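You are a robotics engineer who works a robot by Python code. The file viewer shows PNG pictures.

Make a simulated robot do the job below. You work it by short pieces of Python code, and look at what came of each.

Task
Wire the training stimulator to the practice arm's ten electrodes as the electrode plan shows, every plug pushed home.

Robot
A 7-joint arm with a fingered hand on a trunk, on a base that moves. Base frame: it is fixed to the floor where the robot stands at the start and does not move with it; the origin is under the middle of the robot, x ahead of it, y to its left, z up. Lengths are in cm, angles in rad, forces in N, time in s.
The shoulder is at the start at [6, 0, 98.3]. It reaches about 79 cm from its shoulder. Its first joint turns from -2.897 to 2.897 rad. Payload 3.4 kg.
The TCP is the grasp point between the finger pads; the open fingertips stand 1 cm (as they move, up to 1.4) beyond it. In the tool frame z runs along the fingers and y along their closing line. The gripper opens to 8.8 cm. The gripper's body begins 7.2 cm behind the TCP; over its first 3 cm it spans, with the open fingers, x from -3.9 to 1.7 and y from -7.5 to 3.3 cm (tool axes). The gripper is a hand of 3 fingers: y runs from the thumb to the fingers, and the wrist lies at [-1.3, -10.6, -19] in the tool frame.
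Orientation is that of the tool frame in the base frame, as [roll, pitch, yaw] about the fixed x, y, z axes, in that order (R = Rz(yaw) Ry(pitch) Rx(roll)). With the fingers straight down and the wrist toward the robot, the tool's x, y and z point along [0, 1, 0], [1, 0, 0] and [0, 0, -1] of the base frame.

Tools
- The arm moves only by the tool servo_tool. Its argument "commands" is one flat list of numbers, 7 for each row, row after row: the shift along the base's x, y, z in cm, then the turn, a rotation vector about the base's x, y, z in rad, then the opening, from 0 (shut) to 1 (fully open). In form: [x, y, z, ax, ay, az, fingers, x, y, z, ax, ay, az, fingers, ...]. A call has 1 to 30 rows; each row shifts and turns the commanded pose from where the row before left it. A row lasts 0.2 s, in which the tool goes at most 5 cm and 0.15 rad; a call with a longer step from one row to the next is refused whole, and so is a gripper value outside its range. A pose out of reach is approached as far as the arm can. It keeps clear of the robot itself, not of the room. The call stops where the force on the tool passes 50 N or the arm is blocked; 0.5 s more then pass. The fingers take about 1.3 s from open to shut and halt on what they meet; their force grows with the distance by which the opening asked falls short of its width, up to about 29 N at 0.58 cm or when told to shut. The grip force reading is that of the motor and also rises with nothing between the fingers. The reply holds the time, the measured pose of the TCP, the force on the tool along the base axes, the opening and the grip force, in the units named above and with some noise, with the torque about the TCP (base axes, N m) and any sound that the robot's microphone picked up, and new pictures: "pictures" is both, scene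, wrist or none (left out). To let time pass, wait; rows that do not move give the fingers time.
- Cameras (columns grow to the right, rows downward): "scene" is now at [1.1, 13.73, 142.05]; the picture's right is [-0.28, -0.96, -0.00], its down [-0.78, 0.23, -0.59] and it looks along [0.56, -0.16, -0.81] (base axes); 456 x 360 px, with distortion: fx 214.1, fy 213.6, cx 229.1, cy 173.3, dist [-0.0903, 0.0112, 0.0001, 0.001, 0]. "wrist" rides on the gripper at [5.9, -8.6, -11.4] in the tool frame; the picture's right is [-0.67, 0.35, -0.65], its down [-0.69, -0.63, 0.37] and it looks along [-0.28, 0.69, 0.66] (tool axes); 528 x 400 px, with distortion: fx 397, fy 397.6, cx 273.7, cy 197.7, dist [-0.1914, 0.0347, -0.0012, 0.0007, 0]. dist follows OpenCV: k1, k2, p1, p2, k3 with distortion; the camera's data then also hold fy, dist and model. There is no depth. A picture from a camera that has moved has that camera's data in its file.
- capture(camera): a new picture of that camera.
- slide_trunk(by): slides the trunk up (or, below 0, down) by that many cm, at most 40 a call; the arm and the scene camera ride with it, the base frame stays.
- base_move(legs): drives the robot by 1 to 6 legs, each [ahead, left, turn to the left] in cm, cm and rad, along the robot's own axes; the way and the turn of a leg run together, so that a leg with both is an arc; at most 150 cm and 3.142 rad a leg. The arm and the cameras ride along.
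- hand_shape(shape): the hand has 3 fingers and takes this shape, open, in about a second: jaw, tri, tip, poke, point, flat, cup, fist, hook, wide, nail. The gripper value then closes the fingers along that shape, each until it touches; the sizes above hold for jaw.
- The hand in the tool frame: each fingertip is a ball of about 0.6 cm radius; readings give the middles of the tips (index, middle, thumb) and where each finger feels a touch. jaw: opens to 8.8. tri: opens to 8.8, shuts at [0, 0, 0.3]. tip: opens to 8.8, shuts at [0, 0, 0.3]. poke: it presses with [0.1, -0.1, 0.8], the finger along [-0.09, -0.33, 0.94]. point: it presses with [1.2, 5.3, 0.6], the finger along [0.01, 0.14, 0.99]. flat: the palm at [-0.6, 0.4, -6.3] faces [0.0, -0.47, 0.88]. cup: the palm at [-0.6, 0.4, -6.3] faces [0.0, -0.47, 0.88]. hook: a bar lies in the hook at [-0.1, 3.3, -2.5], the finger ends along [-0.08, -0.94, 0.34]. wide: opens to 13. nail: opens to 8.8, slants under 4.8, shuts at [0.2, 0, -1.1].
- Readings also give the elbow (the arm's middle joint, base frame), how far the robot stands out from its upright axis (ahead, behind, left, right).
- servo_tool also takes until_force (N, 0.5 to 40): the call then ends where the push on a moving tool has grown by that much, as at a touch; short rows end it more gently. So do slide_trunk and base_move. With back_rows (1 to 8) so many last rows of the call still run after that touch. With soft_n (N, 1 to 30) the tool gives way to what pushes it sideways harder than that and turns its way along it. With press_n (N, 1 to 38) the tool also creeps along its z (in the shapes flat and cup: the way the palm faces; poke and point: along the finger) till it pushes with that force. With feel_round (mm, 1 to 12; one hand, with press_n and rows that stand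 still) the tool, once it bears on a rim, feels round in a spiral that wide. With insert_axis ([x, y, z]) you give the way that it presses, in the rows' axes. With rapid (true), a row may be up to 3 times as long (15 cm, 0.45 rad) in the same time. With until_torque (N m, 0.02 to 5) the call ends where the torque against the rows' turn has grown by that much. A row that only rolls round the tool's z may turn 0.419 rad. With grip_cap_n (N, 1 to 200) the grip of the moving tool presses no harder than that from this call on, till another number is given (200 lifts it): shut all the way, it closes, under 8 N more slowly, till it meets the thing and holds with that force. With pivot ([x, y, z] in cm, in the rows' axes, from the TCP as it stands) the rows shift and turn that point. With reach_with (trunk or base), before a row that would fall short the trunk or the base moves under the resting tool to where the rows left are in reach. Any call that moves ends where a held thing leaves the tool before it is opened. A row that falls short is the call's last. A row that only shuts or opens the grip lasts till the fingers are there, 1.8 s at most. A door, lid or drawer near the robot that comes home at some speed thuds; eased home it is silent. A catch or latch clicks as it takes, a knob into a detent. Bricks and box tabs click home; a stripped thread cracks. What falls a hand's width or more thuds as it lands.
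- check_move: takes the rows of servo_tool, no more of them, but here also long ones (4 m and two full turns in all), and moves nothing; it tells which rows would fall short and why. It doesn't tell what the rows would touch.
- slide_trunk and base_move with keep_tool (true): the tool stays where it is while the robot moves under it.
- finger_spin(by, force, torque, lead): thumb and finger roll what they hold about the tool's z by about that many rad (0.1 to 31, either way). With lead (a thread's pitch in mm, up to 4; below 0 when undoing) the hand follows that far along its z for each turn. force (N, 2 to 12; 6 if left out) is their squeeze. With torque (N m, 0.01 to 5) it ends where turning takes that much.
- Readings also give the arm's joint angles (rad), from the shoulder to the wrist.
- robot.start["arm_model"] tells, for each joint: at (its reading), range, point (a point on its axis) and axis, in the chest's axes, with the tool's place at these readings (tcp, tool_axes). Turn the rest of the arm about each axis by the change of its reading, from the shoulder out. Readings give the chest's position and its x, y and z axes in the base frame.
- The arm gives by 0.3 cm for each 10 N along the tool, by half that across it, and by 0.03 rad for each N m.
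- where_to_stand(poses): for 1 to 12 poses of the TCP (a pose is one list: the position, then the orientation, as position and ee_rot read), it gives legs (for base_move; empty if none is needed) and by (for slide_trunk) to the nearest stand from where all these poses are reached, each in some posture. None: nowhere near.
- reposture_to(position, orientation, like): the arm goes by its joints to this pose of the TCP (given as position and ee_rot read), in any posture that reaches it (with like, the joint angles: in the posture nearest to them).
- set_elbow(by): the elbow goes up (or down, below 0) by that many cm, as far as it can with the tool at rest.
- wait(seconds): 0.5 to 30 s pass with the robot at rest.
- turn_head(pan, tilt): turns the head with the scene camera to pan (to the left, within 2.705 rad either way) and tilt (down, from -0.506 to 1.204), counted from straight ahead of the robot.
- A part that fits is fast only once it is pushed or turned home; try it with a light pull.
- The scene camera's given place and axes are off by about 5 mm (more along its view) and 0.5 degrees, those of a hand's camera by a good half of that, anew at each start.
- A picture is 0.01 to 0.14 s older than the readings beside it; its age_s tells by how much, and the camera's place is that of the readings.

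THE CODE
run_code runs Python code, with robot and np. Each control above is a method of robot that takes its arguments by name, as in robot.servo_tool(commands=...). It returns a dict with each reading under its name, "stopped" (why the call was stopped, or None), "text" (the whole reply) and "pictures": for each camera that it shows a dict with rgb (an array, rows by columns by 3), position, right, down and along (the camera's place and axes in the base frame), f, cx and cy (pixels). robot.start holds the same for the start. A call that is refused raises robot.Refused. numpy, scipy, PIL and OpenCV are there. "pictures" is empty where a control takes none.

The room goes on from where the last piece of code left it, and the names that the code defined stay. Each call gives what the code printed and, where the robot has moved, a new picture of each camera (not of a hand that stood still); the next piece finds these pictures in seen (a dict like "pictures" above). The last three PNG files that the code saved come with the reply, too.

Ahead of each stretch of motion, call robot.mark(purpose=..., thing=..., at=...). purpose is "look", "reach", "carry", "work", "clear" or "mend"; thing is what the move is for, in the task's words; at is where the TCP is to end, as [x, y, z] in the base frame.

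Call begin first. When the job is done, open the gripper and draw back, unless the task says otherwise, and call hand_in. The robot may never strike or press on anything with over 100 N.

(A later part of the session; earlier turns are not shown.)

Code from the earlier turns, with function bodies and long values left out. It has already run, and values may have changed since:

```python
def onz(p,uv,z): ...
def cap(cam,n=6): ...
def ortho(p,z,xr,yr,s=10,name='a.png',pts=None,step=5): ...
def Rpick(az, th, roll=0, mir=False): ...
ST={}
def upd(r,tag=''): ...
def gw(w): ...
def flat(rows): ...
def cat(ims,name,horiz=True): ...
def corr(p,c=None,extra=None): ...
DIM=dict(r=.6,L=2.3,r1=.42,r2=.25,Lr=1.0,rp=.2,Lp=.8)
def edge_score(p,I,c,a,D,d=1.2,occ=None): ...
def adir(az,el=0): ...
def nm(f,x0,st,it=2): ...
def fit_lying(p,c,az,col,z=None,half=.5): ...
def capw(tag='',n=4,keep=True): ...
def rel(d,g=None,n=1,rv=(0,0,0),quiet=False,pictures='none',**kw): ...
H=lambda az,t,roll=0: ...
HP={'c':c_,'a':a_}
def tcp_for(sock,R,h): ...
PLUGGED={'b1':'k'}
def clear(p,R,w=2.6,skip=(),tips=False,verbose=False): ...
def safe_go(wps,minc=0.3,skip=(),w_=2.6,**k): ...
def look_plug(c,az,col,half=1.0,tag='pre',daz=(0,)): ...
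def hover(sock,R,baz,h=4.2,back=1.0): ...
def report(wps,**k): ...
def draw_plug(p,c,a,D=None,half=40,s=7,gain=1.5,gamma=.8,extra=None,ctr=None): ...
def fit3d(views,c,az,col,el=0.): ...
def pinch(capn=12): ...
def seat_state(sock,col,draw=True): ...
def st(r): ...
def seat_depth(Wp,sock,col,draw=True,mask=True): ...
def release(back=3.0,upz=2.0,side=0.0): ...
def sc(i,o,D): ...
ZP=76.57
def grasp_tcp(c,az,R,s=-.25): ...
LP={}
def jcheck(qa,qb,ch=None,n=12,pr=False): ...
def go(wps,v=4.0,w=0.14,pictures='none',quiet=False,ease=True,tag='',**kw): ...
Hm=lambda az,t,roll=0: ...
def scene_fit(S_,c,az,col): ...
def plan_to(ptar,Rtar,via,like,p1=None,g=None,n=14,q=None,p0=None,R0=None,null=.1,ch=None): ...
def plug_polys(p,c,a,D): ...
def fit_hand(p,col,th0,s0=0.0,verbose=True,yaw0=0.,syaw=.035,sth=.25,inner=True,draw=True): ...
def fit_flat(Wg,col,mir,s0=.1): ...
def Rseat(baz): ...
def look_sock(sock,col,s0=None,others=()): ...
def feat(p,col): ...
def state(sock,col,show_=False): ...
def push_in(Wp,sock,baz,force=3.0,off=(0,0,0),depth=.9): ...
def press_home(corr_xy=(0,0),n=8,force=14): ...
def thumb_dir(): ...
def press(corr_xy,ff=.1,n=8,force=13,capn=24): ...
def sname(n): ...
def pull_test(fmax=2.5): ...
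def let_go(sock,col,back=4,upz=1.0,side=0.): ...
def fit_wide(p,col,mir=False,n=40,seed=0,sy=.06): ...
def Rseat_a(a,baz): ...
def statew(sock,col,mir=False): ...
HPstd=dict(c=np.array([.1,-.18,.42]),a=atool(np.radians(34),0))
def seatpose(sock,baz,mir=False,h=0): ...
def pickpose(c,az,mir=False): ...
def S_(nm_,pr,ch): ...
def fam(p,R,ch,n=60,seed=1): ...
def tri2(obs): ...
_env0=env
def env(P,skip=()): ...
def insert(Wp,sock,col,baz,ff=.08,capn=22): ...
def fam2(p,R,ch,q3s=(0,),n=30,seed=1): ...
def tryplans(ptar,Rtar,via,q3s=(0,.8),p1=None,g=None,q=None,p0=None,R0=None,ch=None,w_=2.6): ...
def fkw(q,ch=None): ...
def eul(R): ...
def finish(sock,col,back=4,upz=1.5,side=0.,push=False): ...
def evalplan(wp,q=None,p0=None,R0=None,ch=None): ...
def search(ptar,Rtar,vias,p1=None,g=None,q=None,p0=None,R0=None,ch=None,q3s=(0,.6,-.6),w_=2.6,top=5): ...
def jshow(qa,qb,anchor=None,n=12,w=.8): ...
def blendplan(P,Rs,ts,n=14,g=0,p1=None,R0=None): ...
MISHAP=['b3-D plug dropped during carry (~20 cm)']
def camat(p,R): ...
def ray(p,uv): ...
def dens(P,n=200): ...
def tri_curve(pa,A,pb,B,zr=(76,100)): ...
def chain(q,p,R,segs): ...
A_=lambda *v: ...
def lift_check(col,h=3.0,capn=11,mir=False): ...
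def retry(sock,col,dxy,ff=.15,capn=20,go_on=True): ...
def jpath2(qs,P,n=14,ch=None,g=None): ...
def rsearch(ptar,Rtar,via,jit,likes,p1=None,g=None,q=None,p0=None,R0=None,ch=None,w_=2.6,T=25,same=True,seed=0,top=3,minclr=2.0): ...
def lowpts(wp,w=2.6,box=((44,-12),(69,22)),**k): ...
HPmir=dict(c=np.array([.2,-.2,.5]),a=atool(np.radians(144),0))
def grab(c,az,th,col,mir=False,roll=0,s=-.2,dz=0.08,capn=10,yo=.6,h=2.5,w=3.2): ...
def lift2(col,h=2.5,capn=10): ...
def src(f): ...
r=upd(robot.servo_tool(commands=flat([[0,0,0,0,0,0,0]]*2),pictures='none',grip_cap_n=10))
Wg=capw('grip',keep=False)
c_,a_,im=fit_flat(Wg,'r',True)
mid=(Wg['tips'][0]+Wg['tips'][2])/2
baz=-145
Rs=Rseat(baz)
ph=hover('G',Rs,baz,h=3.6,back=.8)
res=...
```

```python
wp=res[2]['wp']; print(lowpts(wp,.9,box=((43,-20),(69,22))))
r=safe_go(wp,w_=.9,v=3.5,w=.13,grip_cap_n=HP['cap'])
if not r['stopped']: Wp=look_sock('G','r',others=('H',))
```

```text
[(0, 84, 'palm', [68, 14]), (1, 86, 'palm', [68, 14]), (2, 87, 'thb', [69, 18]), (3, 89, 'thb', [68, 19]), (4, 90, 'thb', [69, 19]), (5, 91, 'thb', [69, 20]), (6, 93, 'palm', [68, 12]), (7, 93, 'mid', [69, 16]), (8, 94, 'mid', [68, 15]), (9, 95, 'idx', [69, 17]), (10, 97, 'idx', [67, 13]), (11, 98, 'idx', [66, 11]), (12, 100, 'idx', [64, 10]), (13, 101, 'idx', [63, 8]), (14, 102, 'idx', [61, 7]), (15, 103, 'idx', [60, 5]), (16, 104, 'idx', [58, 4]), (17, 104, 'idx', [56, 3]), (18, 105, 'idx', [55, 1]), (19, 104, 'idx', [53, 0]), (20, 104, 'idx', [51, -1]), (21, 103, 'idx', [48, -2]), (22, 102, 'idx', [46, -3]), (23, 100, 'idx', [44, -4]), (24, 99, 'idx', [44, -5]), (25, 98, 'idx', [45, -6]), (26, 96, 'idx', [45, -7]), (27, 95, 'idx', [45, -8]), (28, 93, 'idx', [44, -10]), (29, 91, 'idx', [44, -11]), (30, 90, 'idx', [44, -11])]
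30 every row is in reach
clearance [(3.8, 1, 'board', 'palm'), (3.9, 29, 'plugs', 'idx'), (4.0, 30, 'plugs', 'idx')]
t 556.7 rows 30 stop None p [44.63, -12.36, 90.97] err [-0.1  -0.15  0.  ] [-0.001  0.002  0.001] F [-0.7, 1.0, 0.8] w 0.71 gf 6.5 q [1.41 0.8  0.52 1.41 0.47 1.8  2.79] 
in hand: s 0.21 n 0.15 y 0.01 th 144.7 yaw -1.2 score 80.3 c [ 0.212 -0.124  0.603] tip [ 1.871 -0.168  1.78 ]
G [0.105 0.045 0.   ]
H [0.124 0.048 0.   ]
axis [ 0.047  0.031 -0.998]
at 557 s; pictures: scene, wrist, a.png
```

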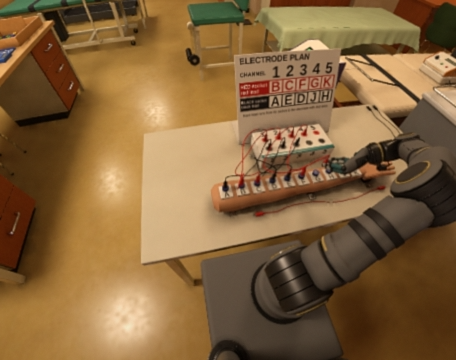

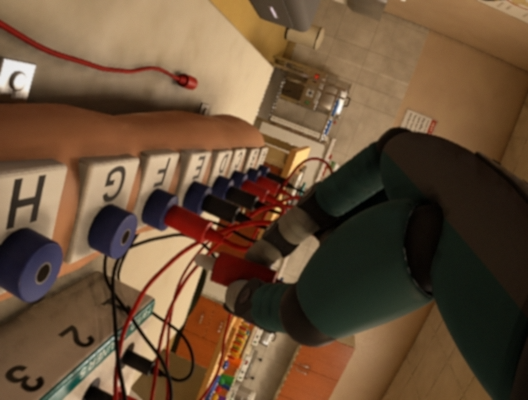

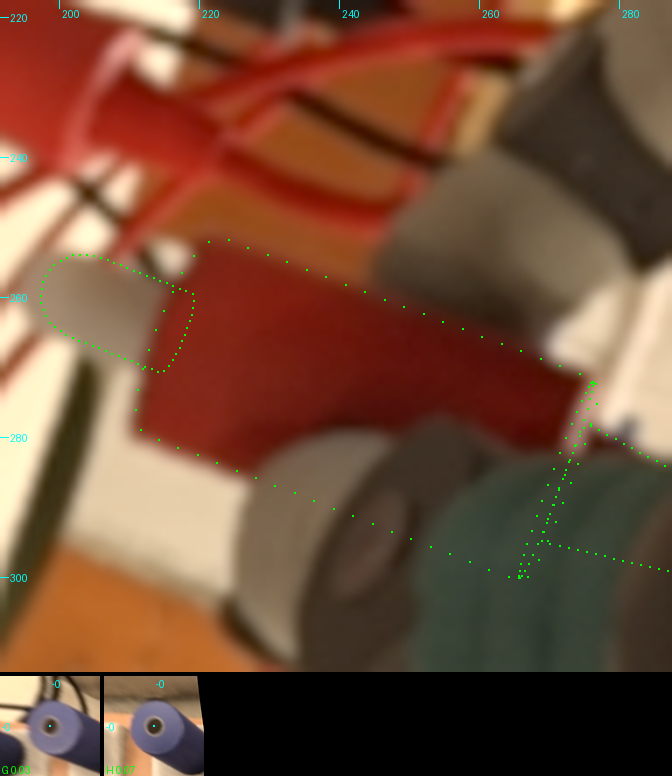

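```python
ok,s=insert(Wp,'G','r',baz,ff=.15,capn=21); print(ok)
```

```text
touch: stopped in row 10: 
  pin [-0.02 -0.08 -0.1 ] rear [0.15 0.06] s 0.22 th 149 yaw -1 dTCP [ 0.17  0.13 -0.17] F [-0.2, 0.7, 0.7] gf 11.2 thumb x 0.13 
corr [-0.06 -0.  ]
press: no stop snap
  pin [-0.04 -0.15 -0.83] rear [-0.09 -0.1 ] s 0.08 th 145 yaw -2 dTCP [ 0.07  0.   -1.1 ] F [-1.2, 0.7, 11.8] gf 20.9 thumb x -0.01 snap
True
at 562 s; pictures: scene, wrist, a.png
```

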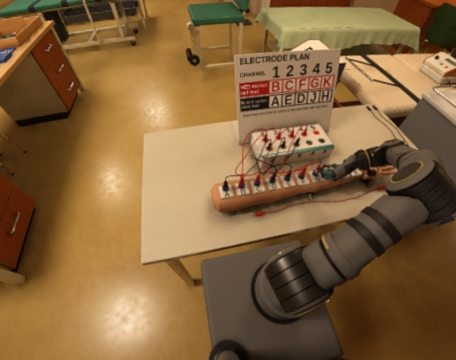

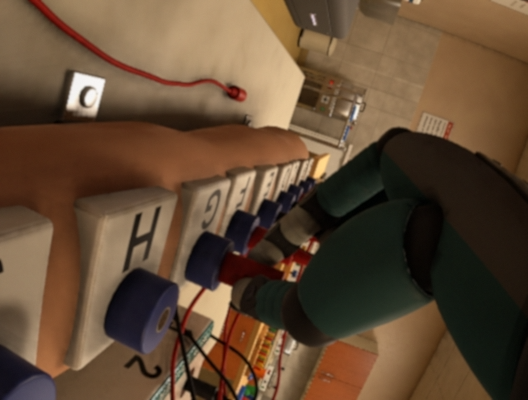

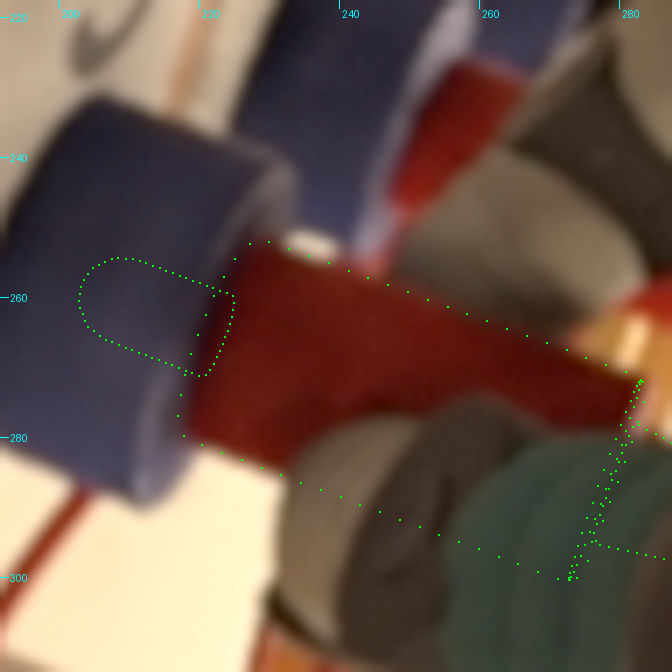

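```python
Wf=finish('G','r',back=3.2,upz=2)
```

```text
pull [-4.5] dTCP [ 0.02  0.03 -0.78] 
G gap 0.00 score 85.8
released [43.39, -13.23, 90.44] [1.2, -0.1, -0.1] None None
G gap 0.06 score 80.8
at 566 s; pictures: scene, wrist, a.png
```

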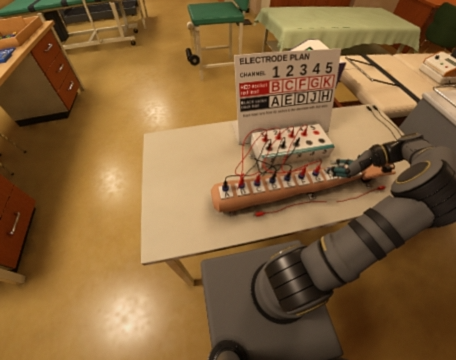

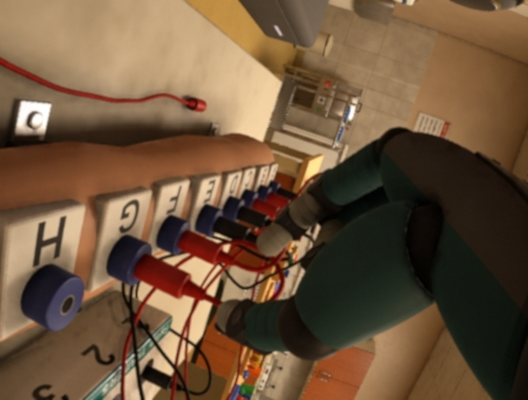

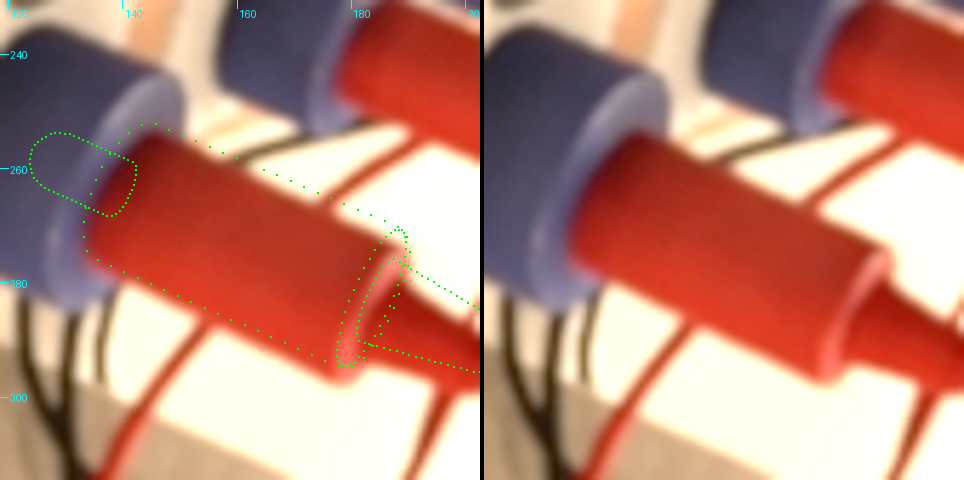

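```python
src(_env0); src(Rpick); print(HPstd,HPmir)
P0=dict(PLUGGED)
def tbl(sock,extra,bzs,ch=None):
    PLUGGED.clear(); PLUGGED.update(P0); PLUGGED.update({k:'k' for k in extra})
    for mir in (False,True):
        print(sock,extra,'mir' if mir else 'std',[(bz,clear(*seatpose(sock,bz,mir,-.85),2.6,skip=(sock,),verbose=True)[0]) for bz in bzs])
    PLUGGED.clear(); PLUGGED.update(P0)
tbl('b4',[],(-90,-105,-120,-135,-150,180))
tbl('b4',['b5'],(-90,-105,-120,-135,-150,180))
tbl('b4',['r5'],(-90,-105,-120,-135,-150,180))
tbl('b5',['b4','J'],(-90,-105,-120,-135,-150,180))
tbl('b5',['b4','J','r5','K'],(-90,-105,-120,-135,-150,180))
tbl('r5',['b4','b5','J','H'],(-80,-90,-100,-110,-120))
tbl('H',['b4','b5','J'],(-120,-140,-160,180,160,140))
tbl('H',['b4','b5'],(-120,-140,-160,180,160,140))
tbl('J',['b4','K','r5'],(-120,-140,-160,180,160,140))
tbl('J',['b4','H','b5'],(-120,-140,-160,180,160,140))
```

```text
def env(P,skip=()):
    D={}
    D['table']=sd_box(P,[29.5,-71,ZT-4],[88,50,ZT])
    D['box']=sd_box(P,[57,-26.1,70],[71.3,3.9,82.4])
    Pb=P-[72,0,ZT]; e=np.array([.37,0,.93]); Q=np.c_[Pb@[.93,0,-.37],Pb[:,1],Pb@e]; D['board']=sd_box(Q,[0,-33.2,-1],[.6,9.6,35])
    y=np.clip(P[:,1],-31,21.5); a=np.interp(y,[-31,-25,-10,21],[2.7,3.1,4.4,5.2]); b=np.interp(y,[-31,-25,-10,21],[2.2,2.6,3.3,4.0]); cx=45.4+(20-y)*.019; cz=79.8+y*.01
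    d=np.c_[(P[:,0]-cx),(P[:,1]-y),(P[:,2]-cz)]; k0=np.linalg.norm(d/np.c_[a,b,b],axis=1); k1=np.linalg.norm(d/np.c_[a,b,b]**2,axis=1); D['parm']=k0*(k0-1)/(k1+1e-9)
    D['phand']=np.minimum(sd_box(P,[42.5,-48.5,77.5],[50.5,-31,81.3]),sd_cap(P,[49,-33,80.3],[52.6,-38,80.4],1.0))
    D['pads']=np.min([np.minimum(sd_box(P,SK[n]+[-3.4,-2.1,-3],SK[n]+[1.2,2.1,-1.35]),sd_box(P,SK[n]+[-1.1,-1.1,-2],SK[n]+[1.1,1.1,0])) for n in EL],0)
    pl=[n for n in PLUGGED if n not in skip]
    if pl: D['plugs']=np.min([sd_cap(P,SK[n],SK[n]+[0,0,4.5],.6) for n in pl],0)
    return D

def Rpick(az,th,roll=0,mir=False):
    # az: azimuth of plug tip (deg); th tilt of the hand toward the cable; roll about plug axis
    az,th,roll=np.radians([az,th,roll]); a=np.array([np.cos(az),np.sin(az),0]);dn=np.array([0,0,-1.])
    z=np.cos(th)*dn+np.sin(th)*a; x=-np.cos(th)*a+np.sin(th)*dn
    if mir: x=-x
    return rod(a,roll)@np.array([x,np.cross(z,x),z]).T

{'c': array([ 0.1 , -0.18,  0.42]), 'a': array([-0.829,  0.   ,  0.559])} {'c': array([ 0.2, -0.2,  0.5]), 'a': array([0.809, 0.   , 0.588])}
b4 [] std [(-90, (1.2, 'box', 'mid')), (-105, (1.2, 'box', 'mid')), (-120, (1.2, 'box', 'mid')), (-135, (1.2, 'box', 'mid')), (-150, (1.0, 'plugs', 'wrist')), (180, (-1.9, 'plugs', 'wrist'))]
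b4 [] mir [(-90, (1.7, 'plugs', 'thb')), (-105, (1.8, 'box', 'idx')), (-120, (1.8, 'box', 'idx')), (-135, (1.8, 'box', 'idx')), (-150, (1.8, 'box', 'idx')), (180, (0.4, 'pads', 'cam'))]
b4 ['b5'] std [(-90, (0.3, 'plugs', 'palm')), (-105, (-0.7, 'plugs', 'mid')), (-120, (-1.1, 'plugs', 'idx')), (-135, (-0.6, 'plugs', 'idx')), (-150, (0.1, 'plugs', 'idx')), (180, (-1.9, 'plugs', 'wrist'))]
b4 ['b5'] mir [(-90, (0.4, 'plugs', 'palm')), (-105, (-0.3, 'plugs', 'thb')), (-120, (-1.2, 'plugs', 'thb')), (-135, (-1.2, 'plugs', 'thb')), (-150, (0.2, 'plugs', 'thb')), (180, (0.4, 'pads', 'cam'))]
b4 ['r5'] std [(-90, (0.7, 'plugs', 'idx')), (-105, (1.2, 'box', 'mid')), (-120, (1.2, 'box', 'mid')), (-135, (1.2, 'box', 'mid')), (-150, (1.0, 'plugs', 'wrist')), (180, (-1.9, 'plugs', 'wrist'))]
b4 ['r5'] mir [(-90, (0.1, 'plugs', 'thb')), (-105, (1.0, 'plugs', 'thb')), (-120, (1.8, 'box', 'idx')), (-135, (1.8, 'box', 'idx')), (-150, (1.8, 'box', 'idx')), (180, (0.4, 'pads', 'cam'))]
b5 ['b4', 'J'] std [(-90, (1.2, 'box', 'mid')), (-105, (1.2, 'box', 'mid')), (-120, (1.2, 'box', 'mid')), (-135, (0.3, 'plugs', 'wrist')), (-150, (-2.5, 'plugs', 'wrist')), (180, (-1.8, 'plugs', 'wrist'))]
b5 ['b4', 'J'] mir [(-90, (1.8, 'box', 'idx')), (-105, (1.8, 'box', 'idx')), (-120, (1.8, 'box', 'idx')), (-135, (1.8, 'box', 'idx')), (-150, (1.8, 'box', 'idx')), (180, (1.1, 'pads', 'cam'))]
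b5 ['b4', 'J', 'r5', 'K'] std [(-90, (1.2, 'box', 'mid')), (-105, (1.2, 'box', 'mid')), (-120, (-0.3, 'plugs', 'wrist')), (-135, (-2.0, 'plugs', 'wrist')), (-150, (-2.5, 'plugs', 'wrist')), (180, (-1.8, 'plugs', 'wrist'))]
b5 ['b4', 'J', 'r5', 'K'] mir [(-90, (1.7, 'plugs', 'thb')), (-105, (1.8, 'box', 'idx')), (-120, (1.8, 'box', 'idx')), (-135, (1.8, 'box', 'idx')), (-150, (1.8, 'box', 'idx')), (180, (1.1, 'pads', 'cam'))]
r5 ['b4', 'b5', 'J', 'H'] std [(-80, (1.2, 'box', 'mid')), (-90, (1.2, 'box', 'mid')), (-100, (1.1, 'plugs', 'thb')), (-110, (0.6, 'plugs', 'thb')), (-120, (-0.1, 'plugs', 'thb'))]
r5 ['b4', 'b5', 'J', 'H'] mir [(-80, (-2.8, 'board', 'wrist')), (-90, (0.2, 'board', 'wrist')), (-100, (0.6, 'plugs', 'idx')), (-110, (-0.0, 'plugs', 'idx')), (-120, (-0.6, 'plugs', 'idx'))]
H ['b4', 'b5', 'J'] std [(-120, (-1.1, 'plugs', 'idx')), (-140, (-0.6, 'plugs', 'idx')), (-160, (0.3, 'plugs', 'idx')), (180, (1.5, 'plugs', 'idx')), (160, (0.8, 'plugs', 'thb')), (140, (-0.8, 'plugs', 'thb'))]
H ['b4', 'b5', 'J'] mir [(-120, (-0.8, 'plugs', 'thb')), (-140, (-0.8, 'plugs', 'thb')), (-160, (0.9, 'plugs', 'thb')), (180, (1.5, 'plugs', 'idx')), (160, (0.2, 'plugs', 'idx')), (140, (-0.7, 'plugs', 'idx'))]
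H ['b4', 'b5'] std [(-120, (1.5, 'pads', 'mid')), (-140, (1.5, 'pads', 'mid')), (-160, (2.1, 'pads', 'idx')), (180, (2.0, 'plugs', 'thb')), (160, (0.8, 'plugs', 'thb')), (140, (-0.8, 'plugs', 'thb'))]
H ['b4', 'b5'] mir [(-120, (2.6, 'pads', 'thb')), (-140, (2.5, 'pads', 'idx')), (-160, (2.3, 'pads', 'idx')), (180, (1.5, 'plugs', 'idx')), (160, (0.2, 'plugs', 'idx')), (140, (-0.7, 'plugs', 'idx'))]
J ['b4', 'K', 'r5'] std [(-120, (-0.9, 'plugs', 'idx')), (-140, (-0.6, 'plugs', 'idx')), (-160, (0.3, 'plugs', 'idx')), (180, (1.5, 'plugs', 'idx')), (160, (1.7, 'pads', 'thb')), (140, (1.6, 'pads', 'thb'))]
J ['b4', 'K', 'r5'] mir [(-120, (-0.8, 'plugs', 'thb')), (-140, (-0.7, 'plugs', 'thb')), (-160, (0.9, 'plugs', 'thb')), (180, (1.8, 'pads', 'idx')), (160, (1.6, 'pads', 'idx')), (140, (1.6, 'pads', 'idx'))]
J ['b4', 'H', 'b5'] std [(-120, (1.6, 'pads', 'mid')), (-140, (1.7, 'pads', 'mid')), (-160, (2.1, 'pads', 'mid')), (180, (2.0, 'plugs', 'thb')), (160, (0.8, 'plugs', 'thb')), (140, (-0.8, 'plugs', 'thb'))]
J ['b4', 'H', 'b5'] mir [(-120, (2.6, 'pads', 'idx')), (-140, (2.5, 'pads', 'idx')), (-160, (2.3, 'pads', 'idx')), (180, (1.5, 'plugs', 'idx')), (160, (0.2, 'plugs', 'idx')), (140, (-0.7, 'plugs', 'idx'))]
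at 566 s; pictures: none, as the robot has not moved
```

```python
for n in ('K2n','K3n'):
    c_,a_=LP[n]; 
    for th_ in (26,32):
        R=H(a_,th_); p=grasp_tcp(c_,a_,R); print(n,th_,clear(p,R,3.2,verbose=True),p+R@[-1.3,-10.6,-19])
    for ch in ([3,-30.5,98.6,0],[3,-33,98.6,0]): print('   ',ch,fam(p,R,ch))
for ch in ([3,-30.5,98.6,0],[3,-33,98.6,0]):
    print(ch)
    for s_,bz,mir in (('b4',-115,False),('b5',-110,False),('J',-150,False),('J',-150,True),('J',-170,False),('H',180,False),('H',180,True)):
        p,R=seatpose(s_,bz,mir); print('  ',s_,bz,mir,fam(p,R,ch))
print(ST['r']['robot x, y, heading'],ST['q'],ST['r']['elbow'])
```

```text
K2n 26 [(1.7, 'table', 'idx'), (5.9, 'phand', 'cam'), (9.4, 'cart', 'idx')] [ 42.661 -53.854  94.665]
K2n 32 [(1.6, 'table', 'idx'), (5.5, 'phand', 'cam'), (9.4, 'cart', 'idx')] [ 44.499 -53.852  93.808]
    [3, -30.5, 98.6, 0] [[0.58, 0.74, -0.01, 1.71, -1.02, 1.03, 1.5], [0.6, 0.74, 0.02, 1.71, 2.1, -1.04, -1.63]]
    [3, -33, 98.6, 0] [[0.52, 0.7, -0.01, 1.78, -1.0, 1.04, 1.55], [0.55, 0.7, 0.02, 1.78, 2.12, -1.05, -1.58]]
K3n 26 [(1.8, 'table', 'idx'), (5.4, 'cart', 'idx'), (9.7, 'phand', 'cam')] [ 42.783 -57.909  94.665]
K3n 32 [(1.7, 'table', 'idx'), (5.4, 'cart', 'idx'), (9.4, 'phand', 'cam')] [ 44.621 -57.917  93.808]
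    [3, -30.5, 98.6, 0] [[0.66, 0.81, -0.0, 1.58, -1.03, 1.03, 1.42], [0.68, 0.81, 0.03, 1.58, 2.09, -1.04, -1.72]]
    [3, -33, 98.6, 0] [[0.61, 0.77, -0.01, 1.66, -1.02, 1.03, 1.47], [0.63, 0.77, 0.02, 1.66, 2.1, -1.05, -1.66]]
[3, -30.5, 98.6, 0]
   b4 -115 False [[-0.07, 0.55, 0.02, 2.05, -0.51, -0.6, 1.46], [-0.13, 0.55, -0.05, 2.05, 2.62, 0.61, -1.64]]
   b5 -110 False [[0.08, 0.58, -0.03, 1.99, 2.23, 0.69, -1.45], [0.16, 0.58, 0.05, 1.99, -0.92, -0.66, 1.66]]
   J -150 False []
   J -150 True [[0.28, 0.26, 0.01, 2.29, -1.84, -1.15, -0.5], [0.28, 0.26, 0.01, 2.29, 1.3, 1.15, 2.64]]
   J -170 False [[-0.72, 0.21, -0.01, 2.52, -1.65, 1.03, -2.41], [-0.69, 0.21, 0.02, 2.52, 1.49, -1.03, 0.73]]
   H 180 False [[-0.88, 0.37, -0.0, 2.24, -1.29, 1.2, -2.52], [-0.89, 0.37, -0.02, 2.24, 1.86, -1.19, 0.62]]
   H 180 True []
[3, -33, 98.6, 0]
   b4 -115 False [[-0.15, 0.56, 0.01, 2.03, -0.4, -0.58, 1.41], [-0.1, 0.56, 0.06, 2.03, 2.75, 0.57, -1.76]]
   b5 -110 False [[0.03, 0.57, -0.01, 2.0, 2.32, 0.66, -1.5], [0.11, 0.57, 0.07, 2.0, -0.82, -0.63, 1.61]]
   J -150 False []
   J -150 True [[0.21, 0.24, 0.02, 2.31, -1.77, -1.1, -0.5], [0.21, 0.24, 0.03, 2.31, 1.37, 1.1, 2.64]]
   J -170 False [[-0.78, 0.25, 0.0, 2.46, -1.57, 1.06, -2.44], [-0.77, 0.25, 0.01, 2.46, 1.57, -1.06, 0.7]]
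   H 180 False [[-0.92, 0.42, 0.01, 2.16, -1.24, 1.23, -2.55], [-0.94, 0.42, -0.01, 2.16, 1.91, -1.23, 0.59]]
   H 180 True []
[8.47, 11.59, 0.004] [1.41  0.784 0.499 1.403 0.436 1.805 2.794] [19.05, -8.43, 114.82]
at 566 s; pictures: none, as the robot has not moved
```

```python
c0,az0=LP['K2n']; Rg=H(az0,32); pg=grasp_tcp(c0,az0,Rg)
off=np.array([8.47-3,11.59+30.5,0])
pt=np.r_[(pg+off)[:2],95]; p1=ST['p']+[-1.2,-1.2,2.5]
res=rsearch(pt,Rg,[(40,-19,96)],np.array([2,2,2]),[[.5,.45,0,1.9,-1.0,1.1,1.5]],p1=p1,g=gw(3.2),w_=3.2,T=25,top=3)
wp=res[0]['wp']; print(lowpts(wp,3.2,box=((43,-20),(69,22))))
```

```text
rows 23 err 0.000 m 0.14 dq 0.05 minq2 0.46 [ 1.13  0.46  0.68  1.62 -1.11  1.47  1.22] (4.0, 1, 'plugs', 'idx') [[39.0, -17.0, 94.0]]
rows 23 err 0.000 m 0.14 dq 0.06 minq2 0.46 [ 1.12  0.46  0.68  1.62 -1.11  1.47  1.22] (4.0, 1, 'plugs', 'idx') [[39.0, -18.0, 94.0]]
rows 23 err 0.000 m 0.14 dq 0.05 minq2 0.46 [ 1.13  0.46  0.69  1.62 -1.11  1.47  1.22] (4.0, 1, 'plugs', 'idx') [[38.0, -18.0, 94.0]]
[(0, 89, 'thb', [45, -15]), (1, 91, 'thb', [44, -16]), (17, 105, 'wrist', [46, -20]), (18, 98, 'thb', [43, -19]), (19, 98, 'thb', [43, -19]), (20, 98, 'thb', [43, -19]), (21, 98, 'thb', [43, -19]), (22, 97, 'thb', [43, -19]), (23, 97, 'thb', [43, -19])]
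at 566 s; pictures: none, as the robot has not moved
```

```python
Q=report(wp); print(Q[:4].round(2))
chN=np.array([3,-30.5,98.6,0]); qN=Q[-1]; pN=pt-off
Q2=report([(pg+[0,0,5],Rg,gw(3.2)),(pg,Rg,gw(3.2))],q=qN,p0=pN,R0=Rg,ch=chN)
pb,Rb=seatpose('b4',-115,False,3.6)
r2=rsearch(pb,Rb,[(35,-60,92),(38,-44,99),(48,-26,101),(57,-18,96)],np.array([2,3,2]),[[-.07,.5,0,2.05,-.5,-.6,1.46]],p1=pg+[0,0,4],g=0,q=Q2[-1],p0=pg,R0=Rg,ch=chN,w_=.9,T=20)
```

```text
end [ 1.13  0.46  0.68  1.62 -1.11  1.47  1.22] err 0.000 margin [1.38 1.3  1.88 0.95 1.75 0.14 0.2 ] dq 0.05 elbow [ 22.  -0. 121.] minel 115
[[1.43 0.76 0.5  1.37 0.44 1.86 2.81]
 [1.45 0.73 0.5  1.38 0.43 1.87 2.79]
 [1.47 0.68 0.5  1.42 0.41 1.83 2.74]
 [1.48 0.64 0.5  1.45 0.37 1.8  2.7 ]]
end [ 1.02  0.82  0.54  1.71 -1.35  1.29  1.62] err 0.000 margin [1.74 1.24 1.89 0.84 1.51 0.56 1.39] dq 0.05 elbow [ 22. -48. 114.] minel 114
rows 24 err 0.000 m 0.36 dq 0.12 minq2 0.10 [ 0.44  0.52  0.58  2.06 -0.38 -0.42  1.14] (2.8, 24, 'plugs', 'idx') [[34.0, -60.0, 93.0], [37.0, -42.0, 99.0], [49.0, -24.0, 102.0], [56.0, -18.0, 96.0]]
rows 24 err 0.000 m 0.34 dq 0.13 minq2 0.11 [ 0.39  0.5   0.52  2.06 -0.41 -0.43  1.2 ] (2.8, 24, 'plugs', 'idx') [[34.0, -60.0, 92.0], [36.0, -42.0, 99.0], [49.0, -24.0, 102.0], [56.0, -19.0, 96.0]]
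rows 24 err 0.000 m 0.35 dq 0.12 minq2 0.16 [ 0.44  0.52  0.58  2.06 -0.38 -0.42  1.14] (2.8, 24, 'plugs', 'idx') [[35.0, -60.0, 93.0], [36.0, -41.0, 98.0], [49.0, -24.0, 102.0], [56.0, -19.0, 96.0]]
at 566 s; pictures: none, as the robot has not moved
```

```python
robot.mark(purpose='reach',thing='near plug of the black channel 4 lead',at=list(pg))
r=safe_go(wp,w_=3.2,v=4.5)
if not r['stopped']:
    x,y,hd=r['robot x, y, heading']; d=np.array([3-x,-30.5-y]); cs,sn=np.cos(hd),np.sin(hd)
    r=upd(robot.base_move(legs=[[float(cs*d[0]+sn*d[1]),float(-sn*d[0]+cs*d[1]),float(-hd)]])); print(r['text'][:900])
```

```text
23 every row is in reach
clearance [(4.0, 1, 'plugs', 'idx'), (5.5, 2, 'plugs', 'idx'), (6.6, 3, 'plugs', 'idx')]
t 570.7 rows 22 stop None p [41.06, -22.19, 94.81] err [ 0.05  0.18 -0.19] [ 0.001  0.    -0.008] F [0.5, -0.2, -0.4] w 3.1 gf 0.0 q [ 1.13  0.47  0.7   1.61 -1.12  1.49  1.23] 
t: 573.3
position: [35.05, -64.89, 95.0]
ee_rot: [3.14, 0.559, -0.008]
wrist_force: [-0.1, -0.1, 0.5]
torque: [-0.04, 0.0, 0.04]
grip_width: 3.1
grasp_force: 0.1
shape: tip
fingertips: [[0.05, 2.24, 0.38], [-0.74, -0.31, -3.96], [0.04, -2.38, 0.33]]
joint angles: [1.133, 0.468, 0.703, 1.616, -1.119, 1.48, 1.225]
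elbow: [16.46, -42.71, 120.91]
trunk travel left (down, up): [-45.9, 13.1]
robot x, y, heading: [2.51, -30.61, -0.007]
stands out: [46.6, 26.7, 27.7, 38.1]
chest position: [2.62, -30.61, 98.64]
chest axes: [[1.0, -0.0094, 0.0003], [0.0094, 1.0, -0.0006], [-0.0003, 0.0006, 1.0]]
head pan, tilt: [-0.201, 0.941]
at 573 s; pictures: scene, wrist
```

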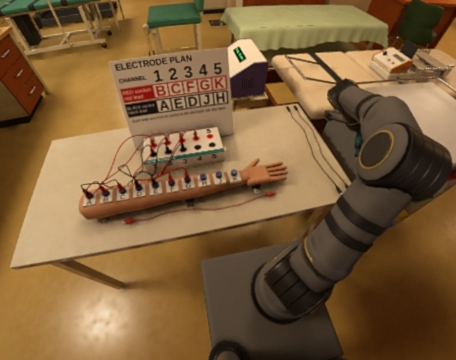

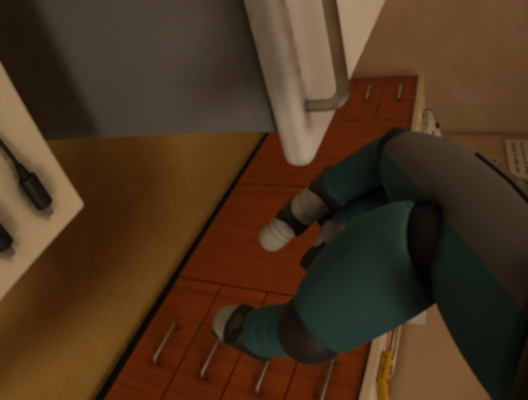

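```python
r=safe_go([(pg+[0,0,4.0]+Rg[:,1]*.9,Rg,gw(2.7))],w_=2.7,v=4)
c,az,Wq=look_plug(c0,az0,'k',half=1.0)
c3,az3,fv=fit_lying(corr(Wq),LP['K3n'][0],np.radians(LP['K3n'][1]),'k',half=1.0); print(c3,np.degrees(az3),fv)
```

```text
5 every row is in reach
clearance [(5.6, 5, 'table', 'idx'), (7.3, 4, 'table', 'idx'), (8.8, 3, 'cart', 'idx')]
t 574.8 rows 5 stop None p [35.44, -65.44, 80.96] err [-0.1  -0.08 -0.05] [-0.     0.003 -0.004] F [0.1, 0.9, -0.5] w 2.89 gf 0.1 q [ 1.04  0.75  0.58  1.69 -1.3   1.33  1.52] 
plug [ 35.214 -64.352  76.57 ] az 180.3 score 76.6
[ 35.27  -68.382  76.57 ] 180.1600298497527 -80.72405029917219
at 575 s; pictures: scene, wrist, a.png
```

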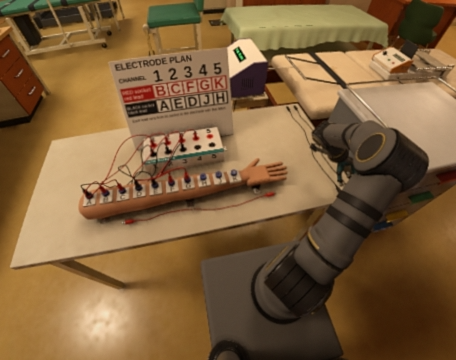

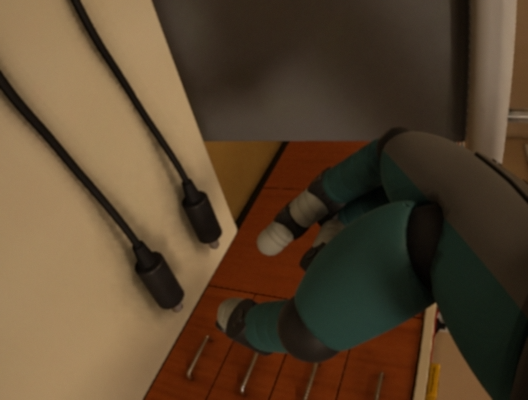

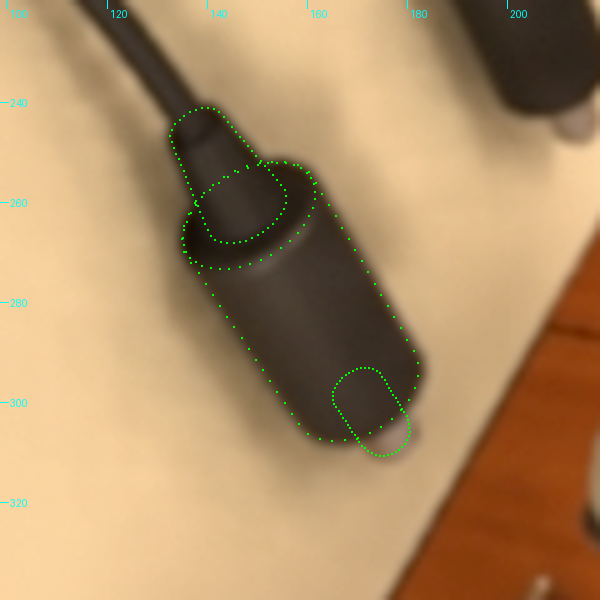

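```python
LP['K3n']=(c3,np.degrees(az3))
def pinch(capn=12):
    r=rel((0,0,0),g=0,n=1,grip_cap_n=capn,quiet=True)
    if r['grasp_force']<2: r=rel((0,0,0),g=0,n=2,quiet=True)
    print('pinch w',r['grip_width'],'gf',r['grasp_force'],'F',r['wrist_force'],r['fingertips'],r.get('touch')); return r
Rg,pg=grab(c,az,32,'k',yo=.5,w=2.7); print(HP)
```

```text
down err [-0.039  0.011  0.054] F [0.3, -0.2, 0.4] None False
pinch w 1.2 gf 10.0 F [0.1, 0.3, 0.1] [[0.13, 0.92, 0.33], [-0.76, -0.31, -4.22], [0.0, -1.12, 0.18]] [[0.06, 0.62, 0.32], None, [0.13, -0.5, 0.23]]
in hand: s -0.03 n 0.16 y -0.01 th 31.5 yaw 1.6 score 44.3 c [ 0.174 -0.11   0.381] tip [-1.561 -0.053  1.443]
{'c': array([ 0.174, -0.11 ,  0.381]), 'a': array([-0.853,  0.028,  0.522]), 'face': array([ 45.442, -11.728,  87.431]), 's': array([ 45.809, -11.608,  84.872]), 's_': -0.02698316671453296, 'mir': True, 'cap': 15}
at 579 s; pictures: scene, wrist, b.png
```

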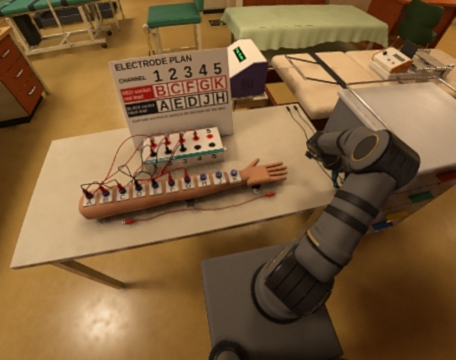

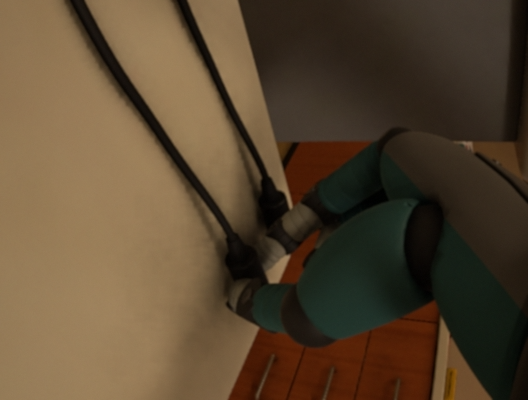

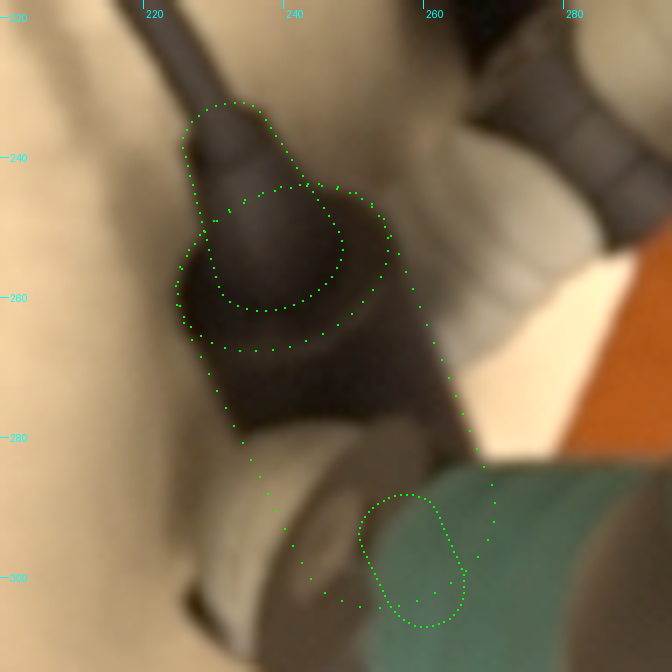

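```python
baz=-115
robot.mark(purpose='carry',thing='black channel 4 lead plug to black socket 4',at=list(seatpose('b4',baz,False,3.6)[0]))
lift2('k'); print(HP)
Rs=Rseat(baz); ph=hover('b4',Rs,baz,h=3.6,back=.8); print(ph,clear(tcp_for('b4',Rs,-.85),Rs,.8,skip=('b4',),verbose=True))
res=rsearch(ph,Rs,[(35,-58,92),(38,-42,99),(48,-24,101),(57,-17,96)],np.array([2,2,1.5]),[[-.07,.5,0,2.05,-.5,-.6,1.46]],p1=ST['p']+[0,0,2],g=0,w_=.9,T=25)
```

```text
lifted gf 10.2 w 1.05 [[0.13, 0.92, 0.33], [-0.71, -0.23, -5.01], [0.0, -1.12, 0.18]] [[0.05, 0.6, 0.3], None, [0.1, -0.63, 0.22]] None
in hand: s 0.02 n 0.21 y -0.01 th 33.7 yaw 4.4 score 65.5 c [ 0.164 -0.111  0.442] tip [-1.523  0.045  1.569]
{'c': array([ 0.164, -0.111,  0.442]), 'a': array([-0.829,  0.077,  0.554]), 'face': array([ 45.442, -11.728,  87.431]), 's': array([ 45.809, -11.608,  84.872]), 's_': -0.02698316671453296, 'mir': True, 'cap': 10}
[ 60.648 -17.9    88.244] [(1.1, 'box', 'mid'), (2.9, 'plugs', 'idx'), (3.7, 'pads', 'wrist')]
rows 23 err 0.000 m 0.37 dq 0.14 minq2 0.10 [ 0.44  0.51  0.57  2.03 -0.55 -0.35  1.36] (3.3, 23, 'plugs', 'idx') [[35.0, -58.0, 92.0], [36.0, -40.0, 99.0], [49.0, -23.0, 102.0], [55.0, -18.0, 96.0]]
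rows 23 err 0.000 m 0.30 dq 0.14 minq2 0.21 [ 0.45  0.51  0.57  2.03 -0.55 -0.35  1.35] (3.3, 23, 'plugs', 'idx') [[35.0, -59.0, 92.0], [36.0, -40.0, 99.0], [48.0, -23.0, 102.0], [55.0, -18.0, 96.0]]
rows 23 err 0.000 m 0.36 dq 0.14 minq2 0.13 [ 0.44  0.51  0.57  2.03 -0.55 -0.35  1.36] (3.3, 23, 'plugs', 'idx') [[35.0, -58.0, 92.0], [36.0, -40.0, 99.0], [48.0, -23.0, 102.0], [56.0, -18.0, 96.0]]
at 580 s; pictures: scene, wrist, a.png
```

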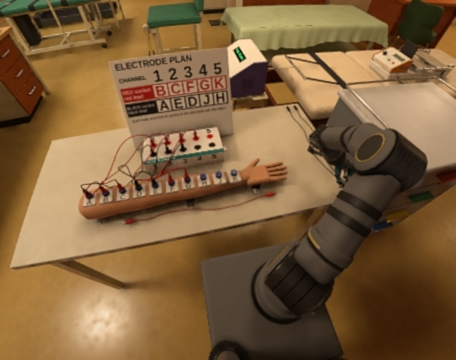

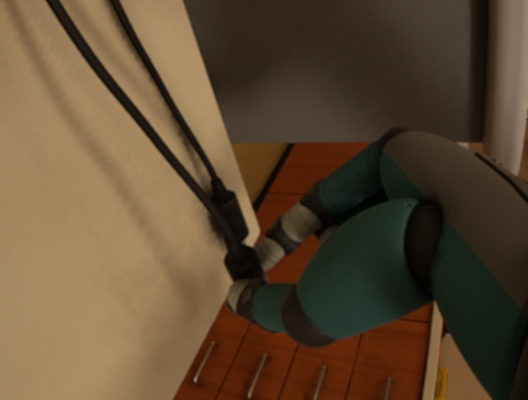

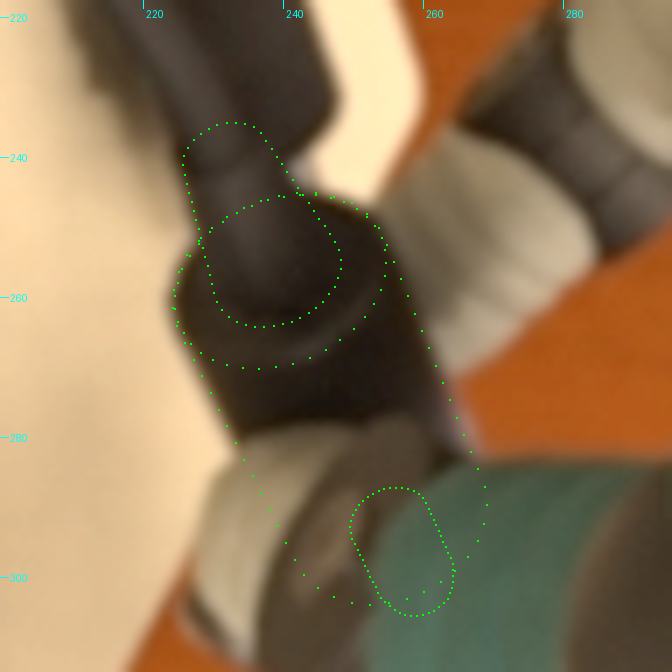

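```python
wp=res[1]['wp']; print(lowpts(wp,.9,box=((43,-20),(69,22))))
r=safe_go(wp,w_=.9,v=3.3,w=.12,grip_cap_n=HP['cap'])
if not r['stopped']: Wp=look_sock('b4','k',others=('b5',))
```

```text
[(15, 114, 'cam', [53, -20]), (16, 100, 'thb', [51, -19]), (17, 97, 'idx', [54, -19]), (18, 95, 'idx', [55, -18]), (19, 93, 'idx', [57, -18]), (20, 91, 'idx', [59, -18]), (21, 89, 'idx', [60, -18]), (22, 88, 'idx', [61, -18]), (23, 87, 'idx', [62, -18])]
23 every row is in reach
clearance [(3.3, 23, 'plugs', 'idx'), (4.1, 22, 'plugs', 'idx'), (5.9, 21, 'plugs', 'idx')]
t 582.7 rows 27 stop stopped in row 14: the held thing left the tool; the commanded pose is now the measured one p [36.46, -38.85, 98.88] err [-24.19 -20.95  10.64] [-0.527  1.381 -0.18 ] F [-1.2, -0.2, -0.6] w 0.0 gf 3.4 q [ 1.16  0.23  1.06  1.72 -0.37  1.7   0.96] thud
at 583 s; pictures: scene, wrist
```

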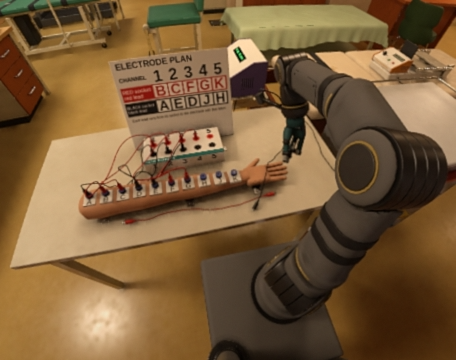

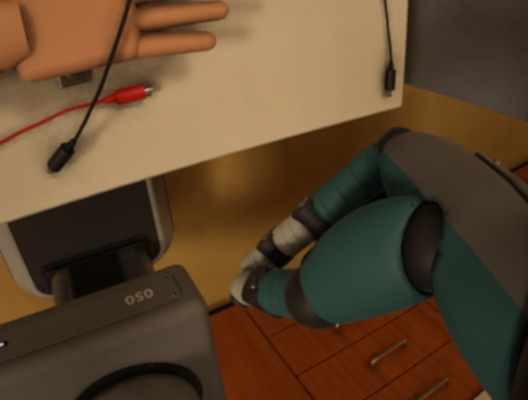

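```python
MISHAP.append('black ch4 plug slipped out in carry, fell ~20 cm on the table in front of the practice hand') if isinstance(MISHAP,list) else None
S30=cap('scene',8); ortho(corr(S30),ZP,(28,90),(-75,-5),13,'b.png')
Wq=capw('drop',6); q_=corr(Wq)
for uv in [(52,172),(72,143),(110,70),(128,5),(150,90),(105,98)]: print(uv,onz(q_,np.array(uv,float),ZP))
e1=onz(q_,np.array([52,170.]),ZP); e2=onz(q_,np.array([71,144.]),ZP)
c,az,Wq=look_plug((e1+e2)/2,np.degrees(np.arctan2(*(e1-e2)[1::-1])),'k',daz=(-10,0,10))
print(ST['r']['text'])
```

```text
(52, 172) [ 34.104 -31.384  76.57 ]
(72, 143) [ 36.049 -33.613  76.57 ]
(110, 70) [ 41.129 -37.903  76.57 ]
(128, 5) [ 45.823 -40.179  76.57 ]
(150, 90) [ 38.868 -40.814  76.57 ]
(105, 98) [ 39.018 -37.055  76.57 ]
plug [ 35.141 -32.361  76.57 ] az 127.3 score 52.9
t: 582.7
position: [36.46, -38.85, 98.88]
ee_rot: [-2.407, 0.409, 0.575]
wrist_force: [-1.2, -0.2, -0.6]
torque: [0.0, 0.02, 0.0]
grip_width: 0.0
grasp_force: 3.4
shape: tip
fingertips: [[0.15, 0.47, 0.43], [-0.68, -0.24, -3.98], [-0.02, -0.78, 0.27]]
joint angles: [1.155, 0.229, 1.063, 1.721, -0.372, 1.698, 0.963]
elbow: [14.57, -36.56, 123.56]
joints allow a turn about the tool's z of: [0.524, -2.793]
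trunk travel left (down, up): [-45.9, 13.1]
robot x, y, heading: [2.52, -30.59, -0.007]
stands out: [47.2, 26.7, 27.7, 27.7]
chest position: [2.61, -30.63, 98.61]
chest axes: [[1.0, -0.0095, 0.0004], [0.0095, 1.0, -0.0002], [-0.0004, 0.0002, 1.0]]
head pan, tilt: [-0.201, 0.941]
heard: thud
stopped in row 14: the held thing left the tool; the commanded pose is now the measured one
at 583 s; pictures: b.png, a.png
```

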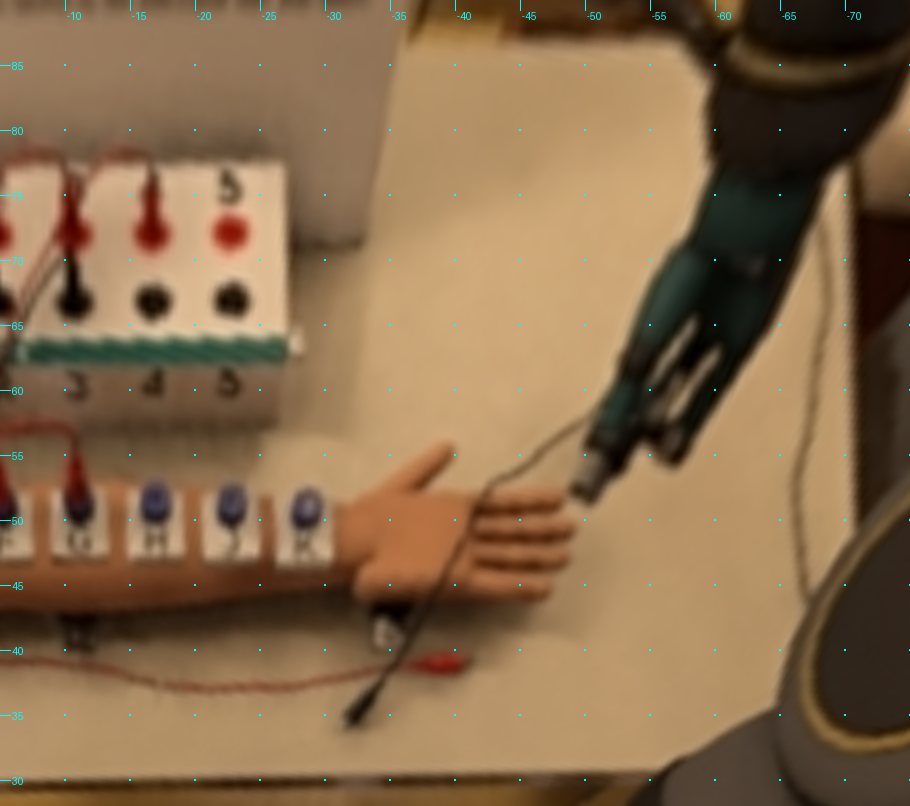

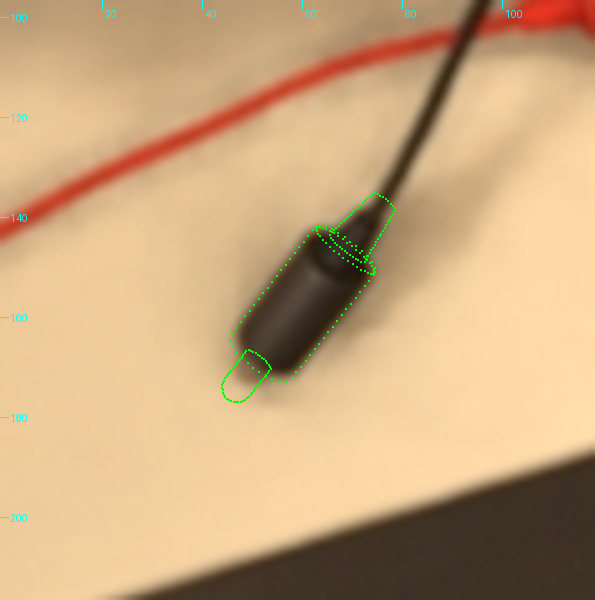

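```python
def fit_tilt(views,c,az,col,taus=(0,10,20,30),half=.45,wts=None):
    qs=[corr(v) for v in views]; Is=[feat(v,col) for v in qs]; wts=wts or [1]*len(qs)
    def dec(x):
        t=x[3]; a=adir(x[2])*np.cos(t)+np.array([0,0,-np.sin(t)])
        h=max(DIM['L']/2*np.sin(t)+DIM['r']*np.cos(t),(DIM['L']/2+DIM['Lp']-DIM['rp'])*np.sin(t)+DIM['rp'])
        return np.r_[x[:2],ZP-DIM['r']+h],a
    f=lambda x:-sum(w*edge_score(q,I,*dec(x),DIM) for q,I,w in zip(qs,Is,wts))+(100*x[3]**2 if x[3]<0 else 0)
    g=np.arange(-half,half+.01,.15); out=[]
    for t in taus:
        for da in (-10,0,10):
            b=min((f([c[0]+a,c[1]+b_,np.radians(az+da),np.radians(t)]),a,b_) for a in g for b_ in g)
            x,fv=nm(f,[c[0]+b[1],c[1]+b[2],np.radians(az+da),np.radians(t)],[.08,.08,.1,.1]); out.append((fv,x))
    out.sort(key=lambda t:t[0])
    for fv,x in out[:3]: print('%.1f'%-fv,dec(x)[0],np.degrees(x[2:]).round(1))
    x=out[0][1]; c_,a_=dec(x)
    cat([draw_plug(q,c_,a_,half=int(np.clip(900/np.linalg.norm(c_-q['position'])*q['f']/397,10,60)),s=240/int(np.clip(900/np.linalg.norm(c_-q['position'])*q['f']/397,10,60))) for q in qs],'a.png')
    return c_,np.degrees(x[2]),np.degrees(x[3])
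c,az,tau=fit_tilt([Wq,S30],np.array([35.2,-32.5]),135,'k',wts=[1,.5])
```

```text
59.5 [ 35.269 -32.377  76.944] [132.7  20.1]
59.5 [ 35.269 -32.375  76.947] [132.8  20.3]
59.5 [ 35.269 -32.377  76.944] [132.7  20.1]
at 583 s; pictures: a.png
```

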